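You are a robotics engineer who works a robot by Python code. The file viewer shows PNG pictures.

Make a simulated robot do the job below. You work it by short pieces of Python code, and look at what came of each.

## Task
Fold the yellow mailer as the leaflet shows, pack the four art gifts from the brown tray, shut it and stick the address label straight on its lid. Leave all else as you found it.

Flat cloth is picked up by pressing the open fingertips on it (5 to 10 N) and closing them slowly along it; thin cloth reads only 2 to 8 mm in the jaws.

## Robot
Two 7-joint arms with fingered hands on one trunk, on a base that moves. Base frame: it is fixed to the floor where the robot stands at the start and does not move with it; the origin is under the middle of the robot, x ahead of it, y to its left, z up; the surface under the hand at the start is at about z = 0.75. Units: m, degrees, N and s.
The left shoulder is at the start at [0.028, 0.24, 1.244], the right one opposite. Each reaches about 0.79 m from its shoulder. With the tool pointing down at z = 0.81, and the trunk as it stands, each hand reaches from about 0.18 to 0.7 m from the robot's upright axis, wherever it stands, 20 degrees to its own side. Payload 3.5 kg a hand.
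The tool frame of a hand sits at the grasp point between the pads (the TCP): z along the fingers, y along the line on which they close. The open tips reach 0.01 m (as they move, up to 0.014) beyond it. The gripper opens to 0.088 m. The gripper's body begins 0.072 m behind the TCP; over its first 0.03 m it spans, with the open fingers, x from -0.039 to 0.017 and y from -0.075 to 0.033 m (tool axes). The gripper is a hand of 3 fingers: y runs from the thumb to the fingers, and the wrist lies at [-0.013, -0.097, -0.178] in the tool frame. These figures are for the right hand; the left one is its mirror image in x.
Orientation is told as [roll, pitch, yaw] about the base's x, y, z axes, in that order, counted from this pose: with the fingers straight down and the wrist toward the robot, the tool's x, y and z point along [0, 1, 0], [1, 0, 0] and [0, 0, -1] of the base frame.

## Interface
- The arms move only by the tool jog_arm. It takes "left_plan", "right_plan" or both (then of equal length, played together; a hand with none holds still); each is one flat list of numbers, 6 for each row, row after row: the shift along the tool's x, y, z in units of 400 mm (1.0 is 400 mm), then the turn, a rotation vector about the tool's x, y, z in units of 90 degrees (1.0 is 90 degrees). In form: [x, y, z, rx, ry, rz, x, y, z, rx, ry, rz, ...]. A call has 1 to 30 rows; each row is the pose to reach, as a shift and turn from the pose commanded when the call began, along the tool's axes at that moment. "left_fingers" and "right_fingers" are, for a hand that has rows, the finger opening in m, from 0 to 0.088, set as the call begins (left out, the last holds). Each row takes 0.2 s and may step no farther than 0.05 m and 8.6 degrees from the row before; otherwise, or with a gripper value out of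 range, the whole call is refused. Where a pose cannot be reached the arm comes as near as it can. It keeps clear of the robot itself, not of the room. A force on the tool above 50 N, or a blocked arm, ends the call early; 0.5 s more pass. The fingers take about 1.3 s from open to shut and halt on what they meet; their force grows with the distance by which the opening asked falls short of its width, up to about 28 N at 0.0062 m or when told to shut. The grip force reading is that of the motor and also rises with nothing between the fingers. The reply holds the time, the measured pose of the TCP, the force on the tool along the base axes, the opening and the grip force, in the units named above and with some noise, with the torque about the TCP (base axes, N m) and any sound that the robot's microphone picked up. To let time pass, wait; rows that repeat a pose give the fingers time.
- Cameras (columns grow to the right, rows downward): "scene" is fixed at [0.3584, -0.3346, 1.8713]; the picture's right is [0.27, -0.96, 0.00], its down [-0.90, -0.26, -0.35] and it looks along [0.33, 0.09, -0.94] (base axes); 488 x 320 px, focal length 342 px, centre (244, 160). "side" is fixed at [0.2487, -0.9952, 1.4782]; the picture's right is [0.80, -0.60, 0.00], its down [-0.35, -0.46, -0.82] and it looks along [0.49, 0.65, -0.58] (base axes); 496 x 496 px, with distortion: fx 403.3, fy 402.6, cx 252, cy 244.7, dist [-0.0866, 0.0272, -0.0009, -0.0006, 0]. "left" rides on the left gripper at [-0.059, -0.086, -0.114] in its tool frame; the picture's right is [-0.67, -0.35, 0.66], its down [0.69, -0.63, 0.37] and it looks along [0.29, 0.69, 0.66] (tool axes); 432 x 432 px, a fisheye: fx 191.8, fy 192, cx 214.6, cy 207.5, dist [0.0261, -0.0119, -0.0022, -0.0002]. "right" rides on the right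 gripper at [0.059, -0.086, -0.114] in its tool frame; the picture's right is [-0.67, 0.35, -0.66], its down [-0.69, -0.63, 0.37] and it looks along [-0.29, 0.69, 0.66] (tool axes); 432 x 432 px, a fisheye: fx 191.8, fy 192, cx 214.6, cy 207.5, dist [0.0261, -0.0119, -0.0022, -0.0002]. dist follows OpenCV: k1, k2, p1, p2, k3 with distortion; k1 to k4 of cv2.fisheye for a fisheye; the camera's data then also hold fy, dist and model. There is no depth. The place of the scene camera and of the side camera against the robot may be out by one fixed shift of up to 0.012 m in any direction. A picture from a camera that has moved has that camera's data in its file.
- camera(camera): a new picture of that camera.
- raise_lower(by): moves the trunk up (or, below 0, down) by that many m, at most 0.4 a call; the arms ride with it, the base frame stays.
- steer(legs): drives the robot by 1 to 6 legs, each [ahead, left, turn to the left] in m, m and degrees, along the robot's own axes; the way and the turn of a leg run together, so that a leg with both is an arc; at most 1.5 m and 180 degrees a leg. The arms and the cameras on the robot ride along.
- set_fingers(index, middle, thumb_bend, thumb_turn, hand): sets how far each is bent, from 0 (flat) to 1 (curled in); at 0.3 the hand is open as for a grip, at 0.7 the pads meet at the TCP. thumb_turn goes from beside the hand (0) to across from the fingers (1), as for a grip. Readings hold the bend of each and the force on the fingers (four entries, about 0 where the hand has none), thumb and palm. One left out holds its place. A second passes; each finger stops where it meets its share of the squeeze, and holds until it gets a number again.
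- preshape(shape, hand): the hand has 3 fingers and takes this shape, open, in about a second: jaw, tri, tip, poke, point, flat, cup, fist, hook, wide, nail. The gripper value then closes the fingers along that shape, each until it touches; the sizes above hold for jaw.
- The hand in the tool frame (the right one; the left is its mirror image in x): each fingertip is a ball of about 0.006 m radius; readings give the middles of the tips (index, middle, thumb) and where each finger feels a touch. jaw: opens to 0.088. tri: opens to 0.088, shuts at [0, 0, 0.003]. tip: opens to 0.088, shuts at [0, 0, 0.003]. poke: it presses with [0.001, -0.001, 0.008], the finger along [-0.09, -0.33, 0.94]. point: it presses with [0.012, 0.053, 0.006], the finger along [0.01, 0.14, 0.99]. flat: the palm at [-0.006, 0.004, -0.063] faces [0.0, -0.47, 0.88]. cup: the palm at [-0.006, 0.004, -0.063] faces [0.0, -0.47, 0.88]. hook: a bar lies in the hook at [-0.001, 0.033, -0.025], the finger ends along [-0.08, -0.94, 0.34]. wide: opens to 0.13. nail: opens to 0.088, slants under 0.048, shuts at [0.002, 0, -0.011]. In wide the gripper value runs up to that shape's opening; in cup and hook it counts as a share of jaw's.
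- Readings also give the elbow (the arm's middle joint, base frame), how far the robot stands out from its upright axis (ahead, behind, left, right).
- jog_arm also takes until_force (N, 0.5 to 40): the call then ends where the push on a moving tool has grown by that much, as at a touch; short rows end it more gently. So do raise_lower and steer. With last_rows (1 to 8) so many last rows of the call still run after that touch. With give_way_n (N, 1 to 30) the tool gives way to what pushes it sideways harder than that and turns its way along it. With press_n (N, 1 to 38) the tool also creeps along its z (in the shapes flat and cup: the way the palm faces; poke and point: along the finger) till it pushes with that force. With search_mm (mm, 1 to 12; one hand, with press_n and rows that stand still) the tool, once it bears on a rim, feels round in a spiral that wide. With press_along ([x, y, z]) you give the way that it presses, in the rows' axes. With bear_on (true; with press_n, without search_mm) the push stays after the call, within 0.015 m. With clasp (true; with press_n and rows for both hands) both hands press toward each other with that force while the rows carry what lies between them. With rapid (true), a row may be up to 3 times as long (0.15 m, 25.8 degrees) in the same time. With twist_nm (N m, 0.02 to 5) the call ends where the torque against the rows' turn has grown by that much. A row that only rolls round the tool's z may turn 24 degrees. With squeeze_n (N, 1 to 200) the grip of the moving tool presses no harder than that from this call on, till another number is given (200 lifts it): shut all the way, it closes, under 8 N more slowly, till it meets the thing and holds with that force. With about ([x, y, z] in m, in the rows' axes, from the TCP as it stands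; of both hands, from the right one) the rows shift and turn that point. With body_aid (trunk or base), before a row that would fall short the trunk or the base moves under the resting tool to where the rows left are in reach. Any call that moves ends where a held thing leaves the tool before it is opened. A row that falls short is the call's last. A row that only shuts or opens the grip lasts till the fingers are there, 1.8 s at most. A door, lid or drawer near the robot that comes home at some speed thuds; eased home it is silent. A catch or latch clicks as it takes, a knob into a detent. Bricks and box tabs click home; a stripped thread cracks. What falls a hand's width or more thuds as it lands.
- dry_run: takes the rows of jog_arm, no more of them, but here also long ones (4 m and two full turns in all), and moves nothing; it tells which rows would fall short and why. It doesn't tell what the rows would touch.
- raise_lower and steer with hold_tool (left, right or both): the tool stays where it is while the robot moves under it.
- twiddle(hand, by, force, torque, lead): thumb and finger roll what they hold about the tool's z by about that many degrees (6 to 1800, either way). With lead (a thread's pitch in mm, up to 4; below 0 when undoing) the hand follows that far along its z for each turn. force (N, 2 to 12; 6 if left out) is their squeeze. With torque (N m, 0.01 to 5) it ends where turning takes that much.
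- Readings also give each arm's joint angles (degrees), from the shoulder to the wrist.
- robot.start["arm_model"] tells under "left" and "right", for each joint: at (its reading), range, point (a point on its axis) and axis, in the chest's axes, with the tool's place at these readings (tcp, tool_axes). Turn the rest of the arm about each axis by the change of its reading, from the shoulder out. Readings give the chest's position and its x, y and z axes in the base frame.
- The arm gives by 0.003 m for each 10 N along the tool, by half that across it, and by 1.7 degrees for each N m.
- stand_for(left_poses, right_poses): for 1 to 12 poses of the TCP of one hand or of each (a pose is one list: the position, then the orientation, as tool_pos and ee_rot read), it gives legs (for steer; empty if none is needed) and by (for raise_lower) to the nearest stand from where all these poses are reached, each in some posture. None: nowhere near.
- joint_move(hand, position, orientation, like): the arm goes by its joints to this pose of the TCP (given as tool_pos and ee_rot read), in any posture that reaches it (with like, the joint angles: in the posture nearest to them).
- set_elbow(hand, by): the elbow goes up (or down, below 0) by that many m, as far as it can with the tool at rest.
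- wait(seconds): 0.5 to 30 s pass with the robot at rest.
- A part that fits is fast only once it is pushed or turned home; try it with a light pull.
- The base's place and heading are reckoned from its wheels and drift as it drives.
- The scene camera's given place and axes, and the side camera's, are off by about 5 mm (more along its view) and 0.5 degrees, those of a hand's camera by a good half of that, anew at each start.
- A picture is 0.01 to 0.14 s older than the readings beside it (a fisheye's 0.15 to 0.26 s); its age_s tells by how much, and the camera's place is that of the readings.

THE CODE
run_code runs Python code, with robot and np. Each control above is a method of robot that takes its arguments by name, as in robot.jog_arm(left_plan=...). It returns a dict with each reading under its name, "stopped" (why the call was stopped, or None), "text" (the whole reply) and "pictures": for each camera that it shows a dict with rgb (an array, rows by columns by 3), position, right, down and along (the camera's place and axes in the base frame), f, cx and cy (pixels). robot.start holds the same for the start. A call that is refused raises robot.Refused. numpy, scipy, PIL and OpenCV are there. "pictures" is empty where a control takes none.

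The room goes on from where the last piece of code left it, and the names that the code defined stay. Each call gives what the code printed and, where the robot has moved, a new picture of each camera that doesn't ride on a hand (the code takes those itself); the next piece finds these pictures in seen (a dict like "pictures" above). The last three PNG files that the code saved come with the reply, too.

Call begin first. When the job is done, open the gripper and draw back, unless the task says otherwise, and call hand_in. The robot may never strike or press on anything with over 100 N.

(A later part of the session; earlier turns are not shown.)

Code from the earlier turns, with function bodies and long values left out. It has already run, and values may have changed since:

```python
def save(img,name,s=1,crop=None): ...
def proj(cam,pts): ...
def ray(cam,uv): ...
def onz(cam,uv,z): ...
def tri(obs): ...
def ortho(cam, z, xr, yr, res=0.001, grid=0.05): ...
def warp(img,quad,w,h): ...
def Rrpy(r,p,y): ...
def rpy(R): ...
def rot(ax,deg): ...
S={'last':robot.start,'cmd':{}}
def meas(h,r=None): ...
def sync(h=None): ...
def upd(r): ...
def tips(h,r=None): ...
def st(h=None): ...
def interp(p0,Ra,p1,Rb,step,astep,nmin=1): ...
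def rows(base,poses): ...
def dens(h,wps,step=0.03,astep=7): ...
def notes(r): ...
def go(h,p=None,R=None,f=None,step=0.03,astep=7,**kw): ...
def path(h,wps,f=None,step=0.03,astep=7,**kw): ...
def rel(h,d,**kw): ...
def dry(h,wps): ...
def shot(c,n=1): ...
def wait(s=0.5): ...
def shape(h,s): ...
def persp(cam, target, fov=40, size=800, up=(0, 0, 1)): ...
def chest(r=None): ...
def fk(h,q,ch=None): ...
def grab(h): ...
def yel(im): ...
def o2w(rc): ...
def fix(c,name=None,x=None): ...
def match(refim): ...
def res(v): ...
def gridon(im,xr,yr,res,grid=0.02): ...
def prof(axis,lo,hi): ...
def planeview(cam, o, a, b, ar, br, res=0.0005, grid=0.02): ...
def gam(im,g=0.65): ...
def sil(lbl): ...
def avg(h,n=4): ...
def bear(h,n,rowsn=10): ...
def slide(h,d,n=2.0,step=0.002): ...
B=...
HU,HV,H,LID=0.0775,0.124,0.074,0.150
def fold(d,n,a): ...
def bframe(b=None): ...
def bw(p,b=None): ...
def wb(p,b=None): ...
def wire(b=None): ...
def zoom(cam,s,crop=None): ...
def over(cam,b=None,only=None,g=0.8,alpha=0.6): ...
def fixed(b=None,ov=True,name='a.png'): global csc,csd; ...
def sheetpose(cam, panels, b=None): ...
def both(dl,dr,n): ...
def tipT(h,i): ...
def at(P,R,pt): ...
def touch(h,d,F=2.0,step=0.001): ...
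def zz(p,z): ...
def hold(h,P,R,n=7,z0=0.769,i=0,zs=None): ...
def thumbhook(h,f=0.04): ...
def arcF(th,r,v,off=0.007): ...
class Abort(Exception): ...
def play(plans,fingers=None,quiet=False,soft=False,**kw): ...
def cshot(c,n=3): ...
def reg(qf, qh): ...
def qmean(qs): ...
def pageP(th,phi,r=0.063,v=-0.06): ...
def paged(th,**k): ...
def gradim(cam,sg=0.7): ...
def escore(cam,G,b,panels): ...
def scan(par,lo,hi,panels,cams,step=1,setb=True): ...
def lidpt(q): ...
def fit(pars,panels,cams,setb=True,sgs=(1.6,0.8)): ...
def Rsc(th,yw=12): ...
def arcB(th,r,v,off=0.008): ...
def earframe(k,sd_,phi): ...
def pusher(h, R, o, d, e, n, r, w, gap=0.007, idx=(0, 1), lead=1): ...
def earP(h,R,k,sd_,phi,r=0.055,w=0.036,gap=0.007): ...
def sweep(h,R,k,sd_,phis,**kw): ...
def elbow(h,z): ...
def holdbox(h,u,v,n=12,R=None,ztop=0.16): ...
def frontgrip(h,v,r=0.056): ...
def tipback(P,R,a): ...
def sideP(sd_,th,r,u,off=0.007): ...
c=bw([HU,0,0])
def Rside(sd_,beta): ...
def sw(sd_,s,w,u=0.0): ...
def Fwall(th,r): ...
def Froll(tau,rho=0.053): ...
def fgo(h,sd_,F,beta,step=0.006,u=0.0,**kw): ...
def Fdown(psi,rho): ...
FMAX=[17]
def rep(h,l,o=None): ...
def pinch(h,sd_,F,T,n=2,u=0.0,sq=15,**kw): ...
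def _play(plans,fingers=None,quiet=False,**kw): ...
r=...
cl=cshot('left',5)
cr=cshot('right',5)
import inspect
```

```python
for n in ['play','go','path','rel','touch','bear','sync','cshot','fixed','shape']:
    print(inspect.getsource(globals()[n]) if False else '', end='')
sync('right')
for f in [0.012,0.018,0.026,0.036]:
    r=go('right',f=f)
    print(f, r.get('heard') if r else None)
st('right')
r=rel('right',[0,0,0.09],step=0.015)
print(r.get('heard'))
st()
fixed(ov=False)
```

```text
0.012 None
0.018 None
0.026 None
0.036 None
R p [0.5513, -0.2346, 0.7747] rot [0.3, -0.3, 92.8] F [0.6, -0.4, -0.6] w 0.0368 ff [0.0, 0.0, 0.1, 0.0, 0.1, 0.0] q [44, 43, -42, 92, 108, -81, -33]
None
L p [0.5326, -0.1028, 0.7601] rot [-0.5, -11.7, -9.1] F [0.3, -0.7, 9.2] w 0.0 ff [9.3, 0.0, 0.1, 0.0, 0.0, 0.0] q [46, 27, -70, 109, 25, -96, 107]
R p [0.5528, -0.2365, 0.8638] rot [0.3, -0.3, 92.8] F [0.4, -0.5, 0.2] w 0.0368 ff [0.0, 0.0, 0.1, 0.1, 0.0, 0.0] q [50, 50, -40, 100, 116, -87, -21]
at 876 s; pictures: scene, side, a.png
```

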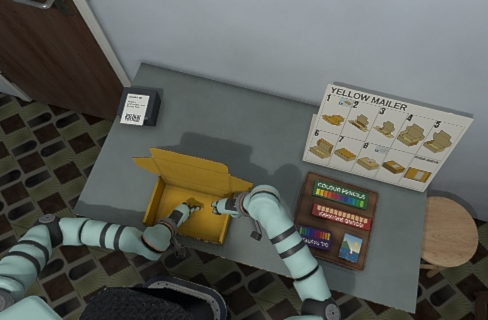

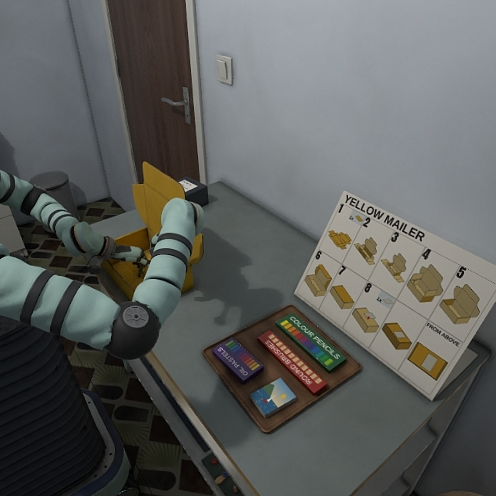

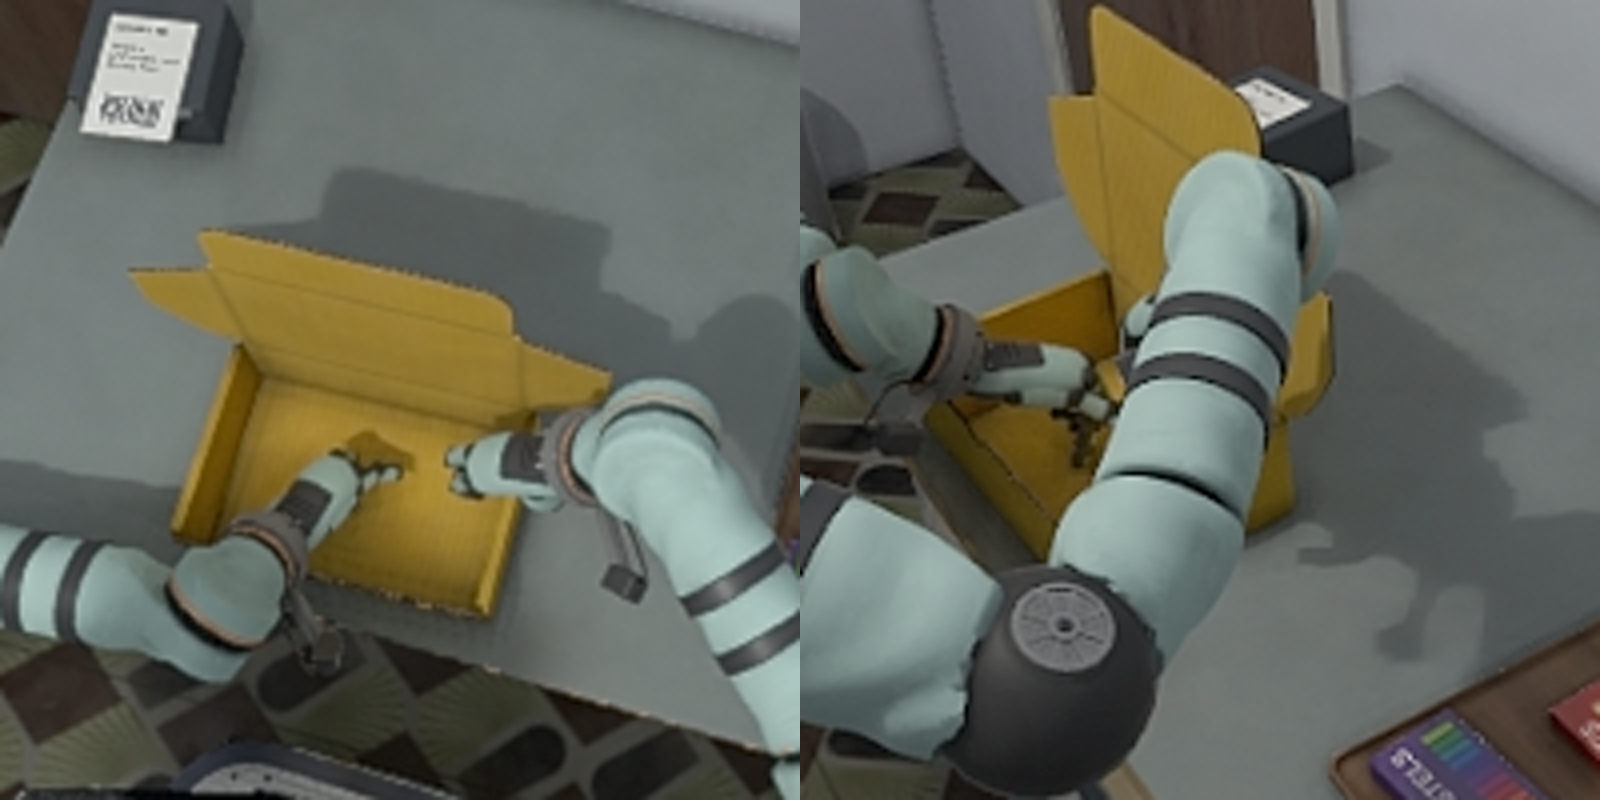

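```python
sync('left')
r=rel('left',[0,0,0.012],step=0.003)
r=rel('left',[-0.01,0,0.12],step=0.015)
st('left')
r=rel('left',[-0.03,0.16,0.02],step=0.03)
r=rel('right',[0,-0.08,0.05],step=0.03)
st()
fixed(ov=True)
c=cshot('right',2); save(c['rgb'],'b.png',2)
c=cshot('left',2); save(c['rgb'],'c.png',2)
```

```text
L p [0.5217, -0.1014, 0.8889] rot [-0.2, -11.7, -9.2] F [0.4, 0.3, 0.4] w 0.0 ff [0.0, 0.1, 0.1, 0.1, 0.1, 0.0] q [49, 22, -54, 125, 48, -126, 108]
Traceback (most recent call last):
  File "code84", line 5, in <module>
    r=rel('left',[-0.03,0.16,0.02],step=0.03)
  File "code4", line 70, in rel
    def rel(h,d,**kw): return go(h,S['cmd'][h][0]+np.array(d,float),**kw)
                              ~~^^^^^^^^^^^^^^^^^^^^^^^^^^^^^^^^^^^^^^^^^
  File "code4", line 67, in go
    return play({h:dens(h,[(p,R)],step,astep)},None if f is None else {h:f},**kw)
  File "code25", line 10, in play
    if 'every row is in reach' not in t: raise Abort('dry: '+t)
                                         ^^^^^^^^^^^^^^^^^^^^^^
Abort: dry: left hand would fall short: row 6 (row 6: joint 4 at its end (1 is at the shoulder); short by 0.015 m and 0.0 degrees; the last pose is in reach with the trunk moved by 0.05 m; with body_aid the robot looks for a place from which the rows are in reach)
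left fingertips at the last pose, as now bent (base frame): [[0.497, 0.056, 0.906], [0.482, 0.067, 0.946], [0.515, 0.025, 0.941]]
at 880 s; pictures: scene, side
```

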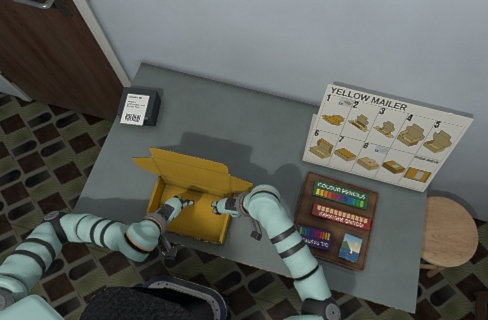

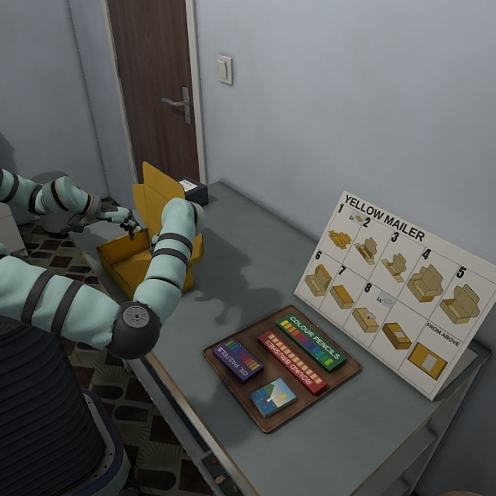

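```python
r=go('left',[0.53,0.04,0.89],Rrpy(0,-12,-9))
r=go('left',[0.56,0.16,0.88],Rrpy(0,-12,-20))
r=go('right',[0.56,-0.36,0.90],Rrpy(0,0,45))
st()
fixed(ov=True)
c=cshot('right',2); save(c['rgb'],'b.png',2)
c=cshot('left',2); save(c['rgb'],'c.png',2)
```

```text
L p [0.5601, 0.1611, 0.8801] rot [0.5, -12.3, -20.1] F [0.0, 0.8, -0.8] w 0.0 ff [0.0, 0.0, 0.1, 0.0, 0.0, 0.0] q [28, 79, -35, 127, 50, -51, 62]
R p [0.5597, -0.3603, 0.8997] rot [-0.1, -0.1, 45.0] F [-0.4, -1.1, 0.1] w 0.0368 ff [0.0, 0.0, 0.0, 0.0, 0.0, 0.1] q [35, 73, -28, 116, 96, -67, 16]
at 885 s; pictures: scene, side, a.png, b.png, c.png
```

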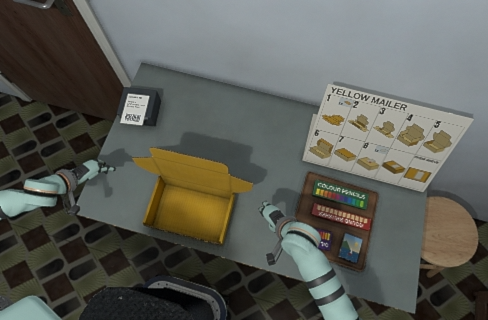

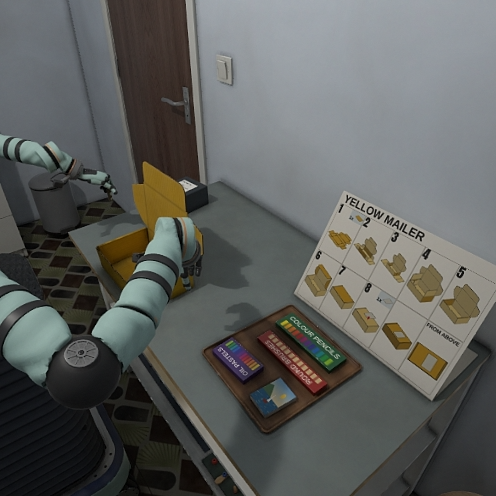

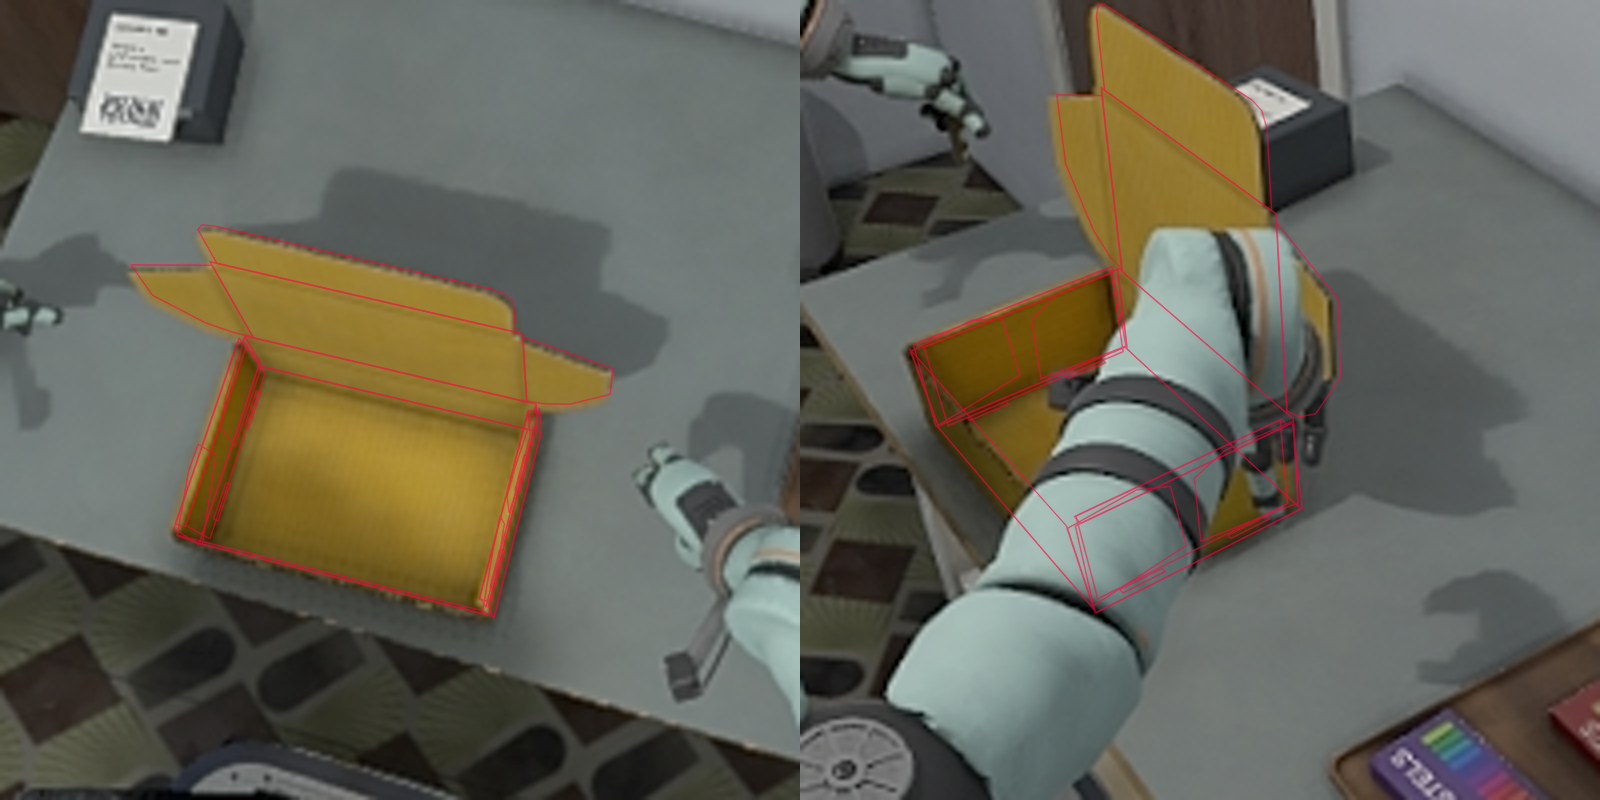

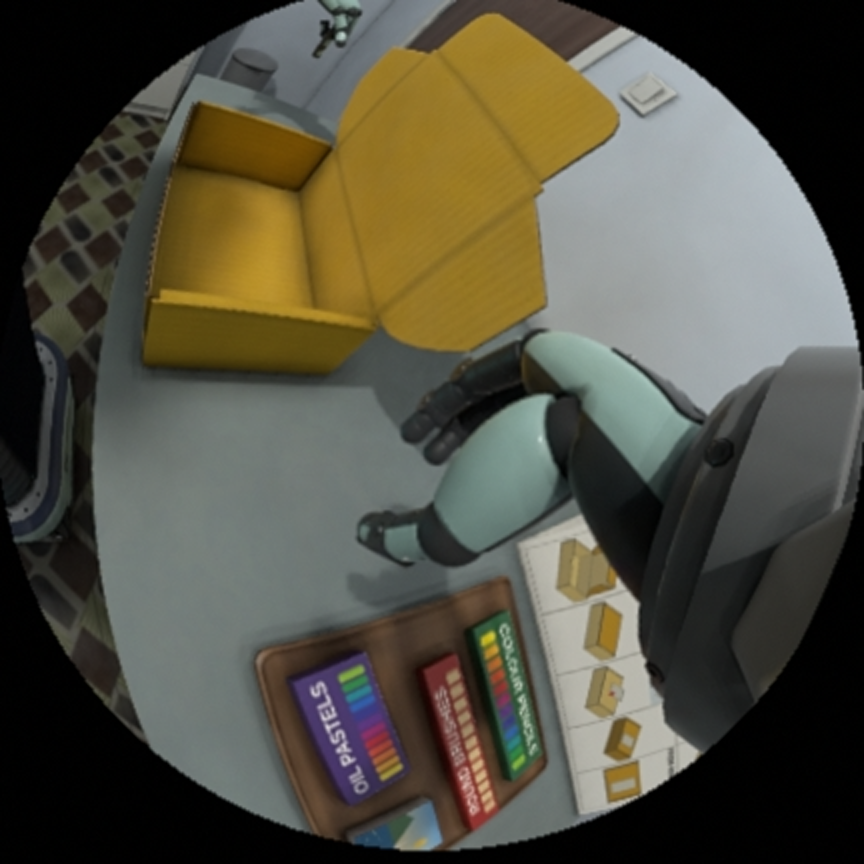

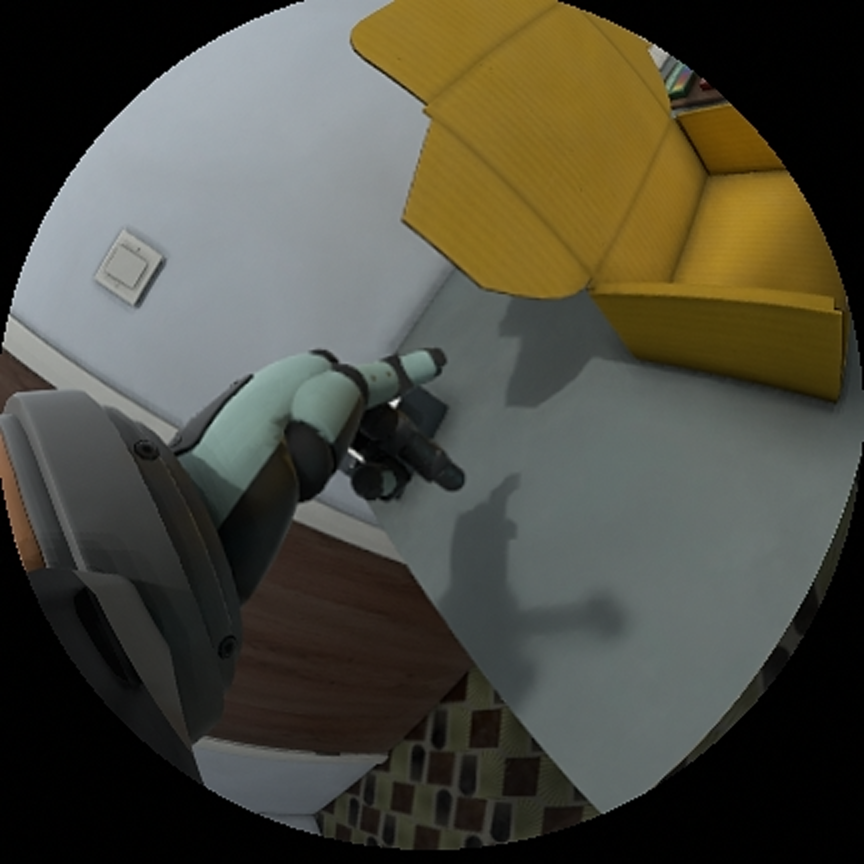

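```python
c=cshot('side',4)
save(c['rgb'],'a.png',5,(290,180,496,410))
```

```text
at 885 s; pictures: a.png
```

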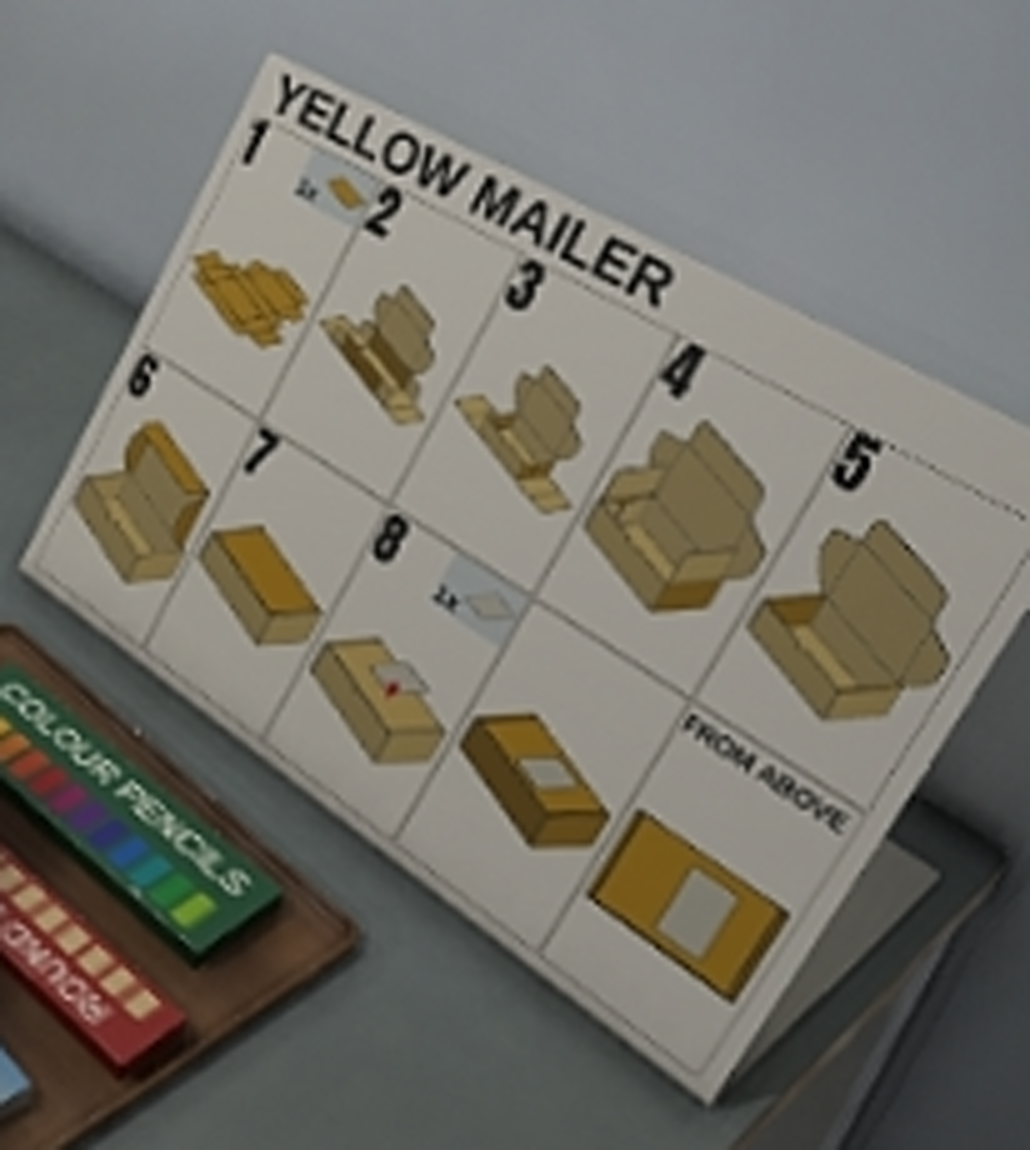

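```python
cr=cshot('right',3);cl=cshot('left',3);csc=zoom(cshot('scene',3),4,(100,90,300,290))
crz=persp(cr,bw([0.02,0,0.12]),80,800);clz=persp(cl,bw([0.02,0,0.12]),70,800)
b0=dict(B)
fit(['x','y','yaw'],['sL','sR','pL','pR','F'],[crz,clz,csc],setb=False)
fit(['lid','wL','wR','tuck'],['lid','wL','wR','tuck'],[crz,clz,csc],setb=False)
save(np.hstack([over(crz),over(clz)]),'a.png')
```

```text
fit {'x': 0.5446, 'y': -0.1139, 'yaw': 2.8}
fit {'lid': 0.9, 'wL': 8.7, 'wR': 2.2, 'tuck': -0.4}
at 885 s; pictures: a.png
```

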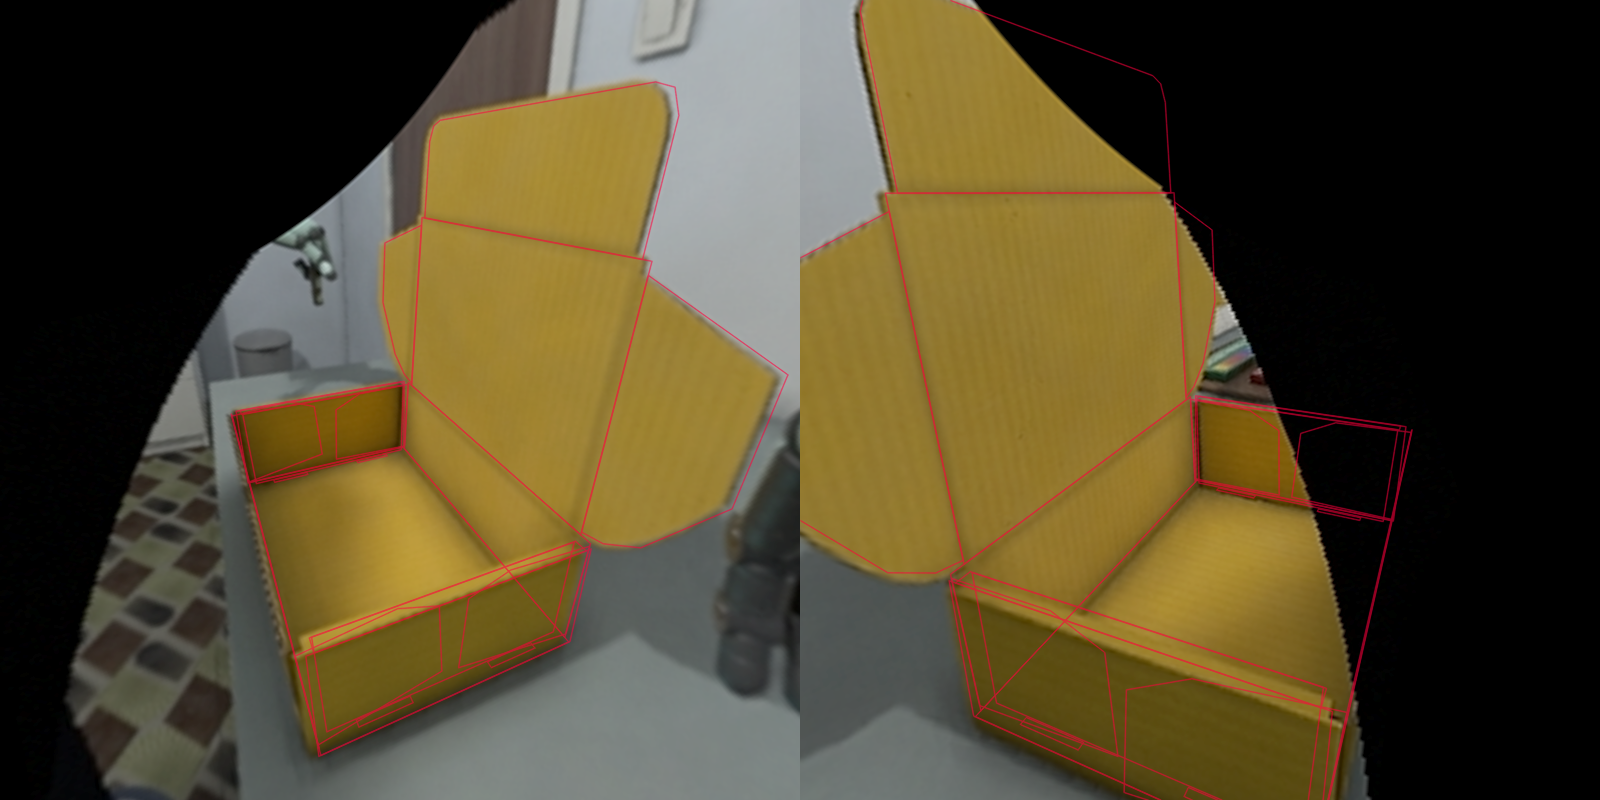

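```python
B.update(x=0.5450,y=-0.1142,yaw=2.85,lid=0.5,wL=7,wR=1)
def lidfr(lid,b=None):
    b=b or B;U,V,W=np.eye(3)
    d,n=fold(U,W,b['Bk']);org=U*HU+d*H;d,n=fold(d,n,lid);return org,d,n
def wingpt(sd,lid,th,s,t,gap=0.007):
    s2=1 if sd=='L' else -1;V=np.array([0,1.,0]);org,d,n=lidfr(lid)
    e,nn=fold(V*s2,n,th);return org+V*s2*.113+d*s+e*t-nn*gap
def wingpath(sd,ths,th0=0,s=0.078,t=0.05):
    o=[]
    for th in ths:
        M=0.14*np.clip((th-th0)/33,0,1);ph=33*(M/t*np.cos(np.radians(th))*s)/0.226
        o.append((th,ph,wingpt(sd,ph,th,s,t)))
    return o
for th,ph,p in wingpath('R',range(0,101,10)): print(th,round(ph,1),np.round(p,4))
go('left',[0.53,0.04,0.90],Rrpy(0,-12,-9))
holdbox('left',-0.008,-0.015,10,ztop=0.15)
shape('right','jaw')
RwR=rot('z',B['yaw'])@Rrpy(0,-40,78)
P0=bw([0.105,-0.215,0.15])
r=go('right',at(P0,RwR,tipT('right',0)),RwR)
st();print(np.round(wb(tips('right')),4))
```

```text
0 0.0 [ 0.0924 -0.163   0.1514]
10 9.5 [ 0.0707 -0.1635  0.1512]
20 18.2 [ 0.0508 -0.1624  0.1464]
30 25.1 [ 0.0345 -0.1598  0.139 ]
40 24.4 [ 0.0279 -0.1558  0.1367]
50 20.5 [ 0.0257 -0.1505  0.1381]
60 15.9 [ 0.0251 -0.1441  0.141 ]
70 10.9 [ 0.0265 -0.1367  0.145 ]
80 5.5 [ 0.0299 -0.1286  0.1497]
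90 0.0 [ 0.0355 -0.12    0.1544]
100 -5.5 [ 0.0431 -0.1112  0.1585]
  >> stopped in row 12 (left hand): touch
hold left [-0.0189 -0.0167  0.0061] [0.6, -2.9, 8.9] [8.3, 0.0, 0.1, 0.0, 0.0, 0.0]
L p [0.531, -0.1281, 0.7599] rot [0.1, -12.1, -9.2] F [1.5, -2.6, 7.5] w 0.0 ff [8.0, 0.1, 0.0, 0.0, 0.0, 0.0] q [50, 23, -73, 106, 26, -99, 111]
R p [0.657, -0.3626, 0.8724] rot [-0.3, -40.4, 80.9] F [0.6, 0.1, -0.1] w 0.0818 ff [0.0, 0.0, 0.1, 0.1, 0.0, 0.1] q [46, 41, -12, 50, 152, -103, -59]
[[ 0.1031 -0.2157  0.1491]
 [ 0.1176 -0.2169  0.1506]
 [ 0.0917 -0.2912  0.088 ]]
at 901 s; pictures: scene, side
```

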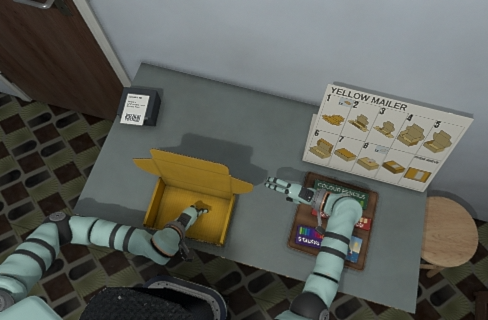

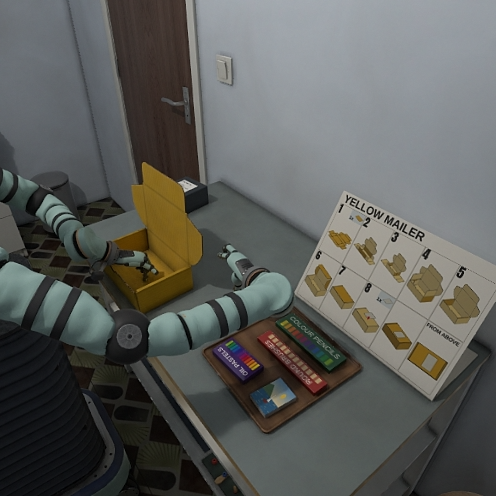

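```python
pR=tipT('right',0)
go('right',at(bw([0.105,-0.163,0.15]),RwR,pR),RwR,step=0.015)
FMAX[0]=6
for th,ph,p in wingpath('R',[0,10,20,30,40,50]):
    go('right',at(bw(p),RwR,pR),RwR,step=0.008);rep('right',th)
fixed(dict(B,lid=20,wR=50))
c=cshot('right',2);save(over(persp(c,bw([0.05,-0.11,0.14]),70,800),dict(B,lid=20,wR=50)),'b.png')
```

```text
0 ff [0.1, 0.0, 0.1, 0.0, 0.0, 0.1] F [-0.1  0.4  0. ] hold [ 2.4 -0.6  9.3]
10 ff [0.7, 0.0, 0.0, 0.1, 0.0, 0.0] F [ 0.9  0.6 -0.7] hold [ 1.3 -0.3  8.8]
20 ff [1.4, 0.1, 0.0, 0.1, 0.0, 0.1] F [1.2 0.8 0.5] hold [ 0.6 -0.3  9.6]
30 ff [2.6, 0.0, 0.0, 0.0, 0.0, 0.0] F [ 2.6 -1.4  2.2] hold [ 0.9  0.4 11. ]
40 ff [3.5, 0.0, 0.0, 0.0, 0.0, 0.0] F [ 2.2 -1.4  2.5] hold [ 0.3 -0.4 10.4]
50 ff [3.6, 0.0, 0.0, 0.0, 0.0, 0.1] F [ 2.5 -4.   0.8] hold [-0.1  2.4  8.5]
at 911 s; pictures: scene, side, a.png, b.png
```

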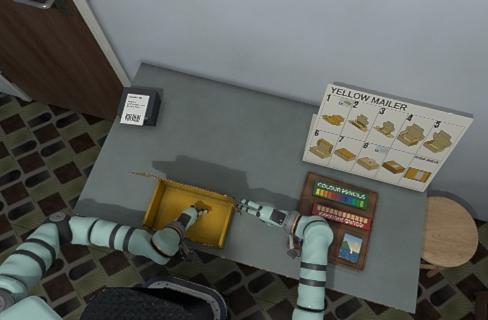

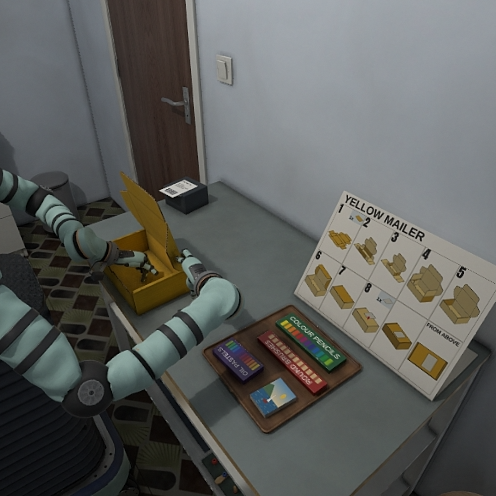

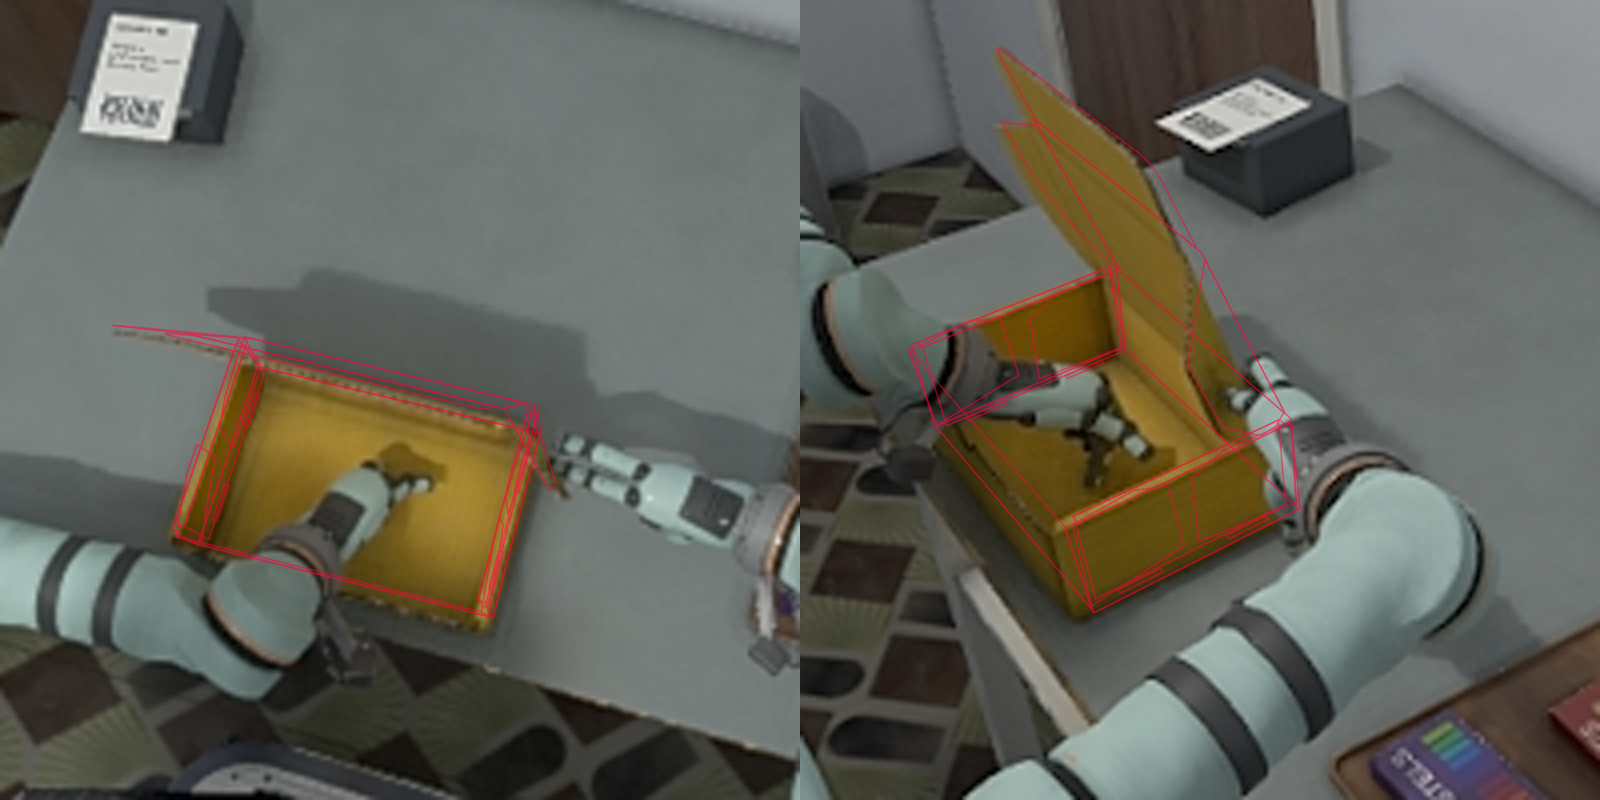

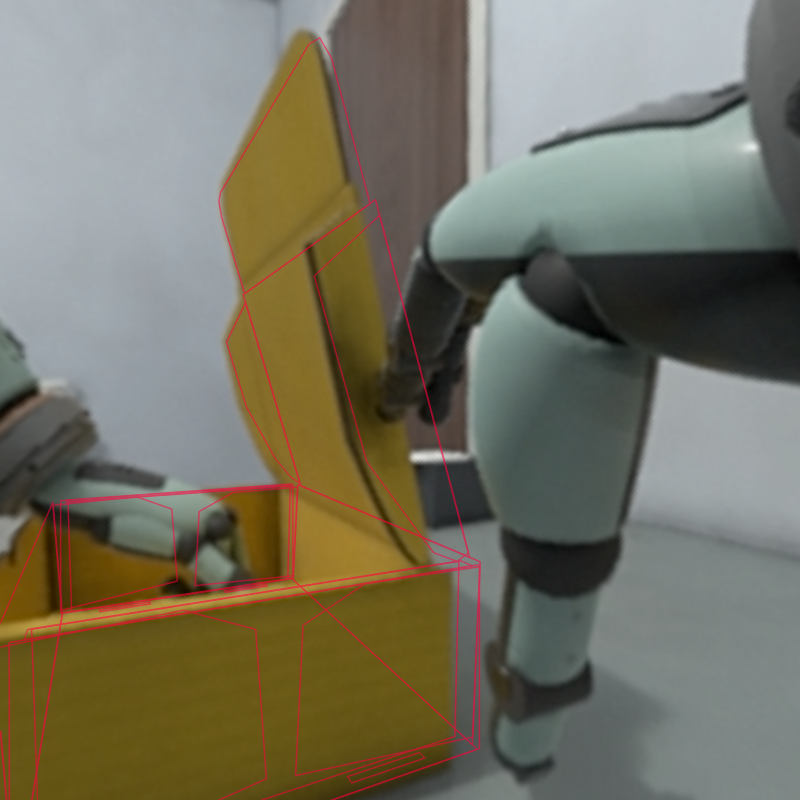

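```python
cz=persp(c,bw([0.03,-0.11,0.12]),80,800)
B.update(x=B['x']-0.007,lid=17,wR=48,Bk=89)
fit(['x','y','yaw'],['sL','sR','pL','pR','F'],[cz,csc,csd])
fit(['Bk','lid','wR'],['lid','wL','wR','tuck'],[cz,csc,csd])
save(np.hstack([over(csc),over(csd)]),'a.png');save(over(cz),'b.png')
print(np.round(wb(tips('right')),4));print(np.round(wb(tips('left')),4))
```

```text
fit {'x': 0.5338, 'y': -0.116, 'yaw': 1.4}
fit {'Bk': 91.7, 'lid': 11.3, 'wR': 40.3}
[[ 0.0385 -0.1492  0.1393]
 [ 0.0537 -0.1502  0.1399]
 [ 0.0295 -0.2254  0.0777]]
[[-0.0108 -0.0128  0.0081]
 [-0.0113 -0.0018  0.0459]
 [ 0.0195 -0.0456  0.04  ]]
at 911 s; pictures: a.png, b.png
```

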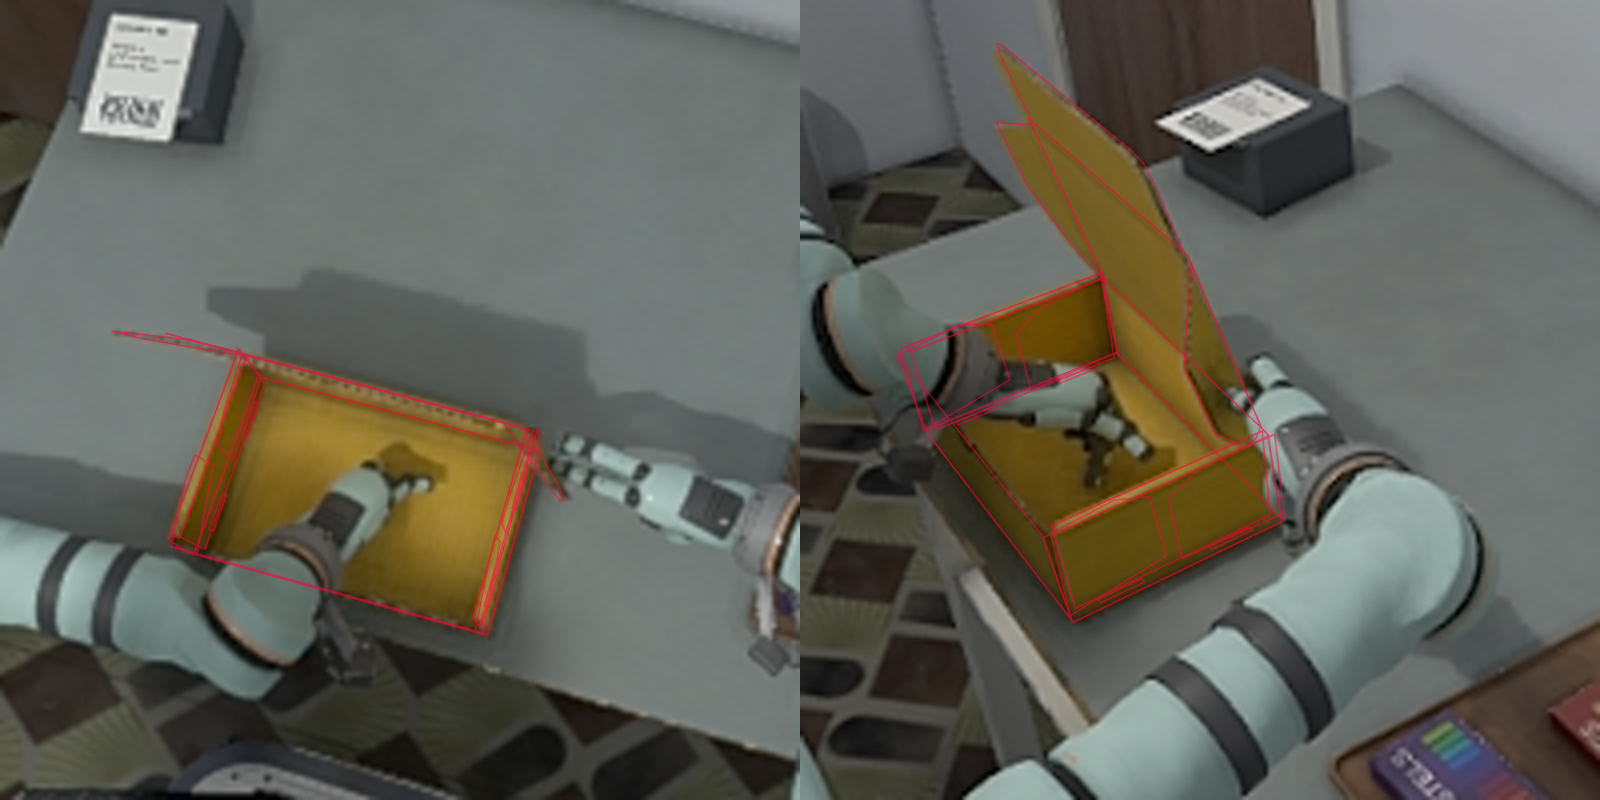

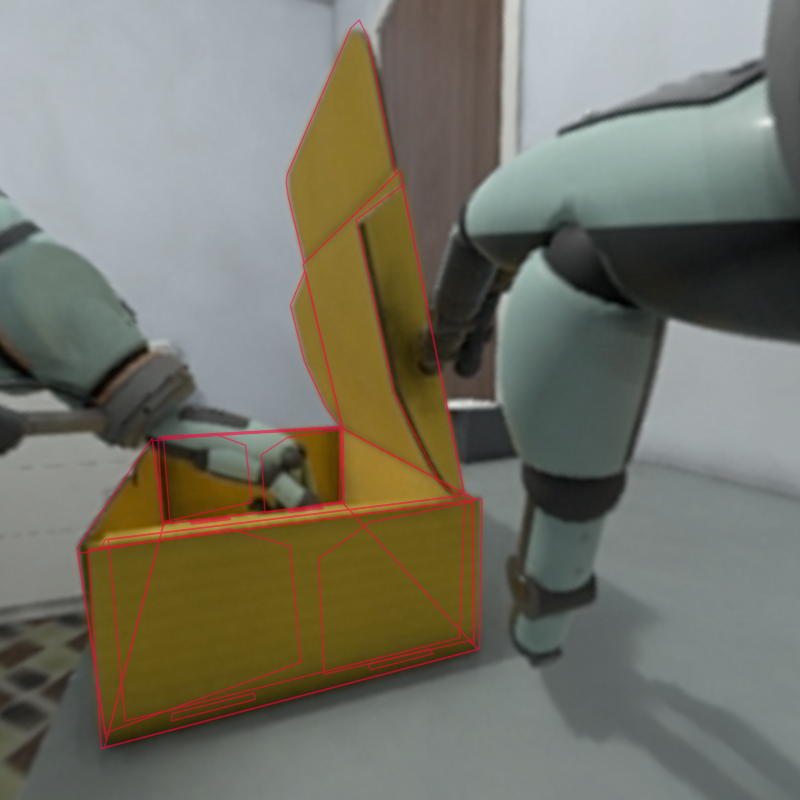

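```python
for th in [50,60,70,80,90]:
    ph=11*np.cos(np.radians(th))/np.cos(np.radians(40))
    go('right',at(bw(wingpt('R',ph,th,0.074,0.046)),RwR,pR),RwR,step=0.008);rep('right',th)
B.update(lid=0,wR=88,Bk=90)
fixed()
c=cshot('right',2);cz=persp(c,bw([0.03,-0.11,0.12]),80,800)
fit(['x','y','yaw'],['sL','sR','pL','pR','F'],[cz,csc,csd])
fit(['Bk','lid','wR'],['lid','wL','wR','tuck'],[cz,csc,csd])
save(np.hstack([over(csc),over(csd)]),'a.png');save(over(cz),'b.png')
print(np.round(wb(tips('right')),4))
```

```text
50 ff [3.2, 0.1, 0.0, 0.0, 0.0, 0.0] F [ 2.5 -2.4 -0.8] hold [-1.6 -0.4  9.5]
60 ff [3.3, 0.0, 0.0, 0.1, 0.1, 0.0] F [ 1.7 -2.2  0.1] hold [-0.5 -0.3  8.7]
70 ff [2.8, 0.0, 0.0, 0.0, 0.0, 0.0] F [ 1.4 -2.5 -0.1] hold [0.5 2.1 8.7]
80 ff [2.6, 0.1, 0.0, 0.1, 0.0, 0.0] F [ 1.1 -2.  -0.6] hold [-1.   0.7 11.2]
90 ff [2.4, 0.1, 0.0, 0.1, 0.0, 0.0] F [ 0.3 -2.9 -0.3] hold [-0.7  1.  11.9]
fit {'x': 0.533, 'y': -0.1157, 'yaw': 1.0}
fit {'Bk': 92.7, 'lid': 4.1, 'wR': 93.5}
[[ 0.0272 -0.1176  0.1489]
 [ 0.0427 -0.1205  0.1469]
 [ 0.0192 -0.1961  0.0849]]
at 915 s; pictures: scene, side, a.png, b.png
```

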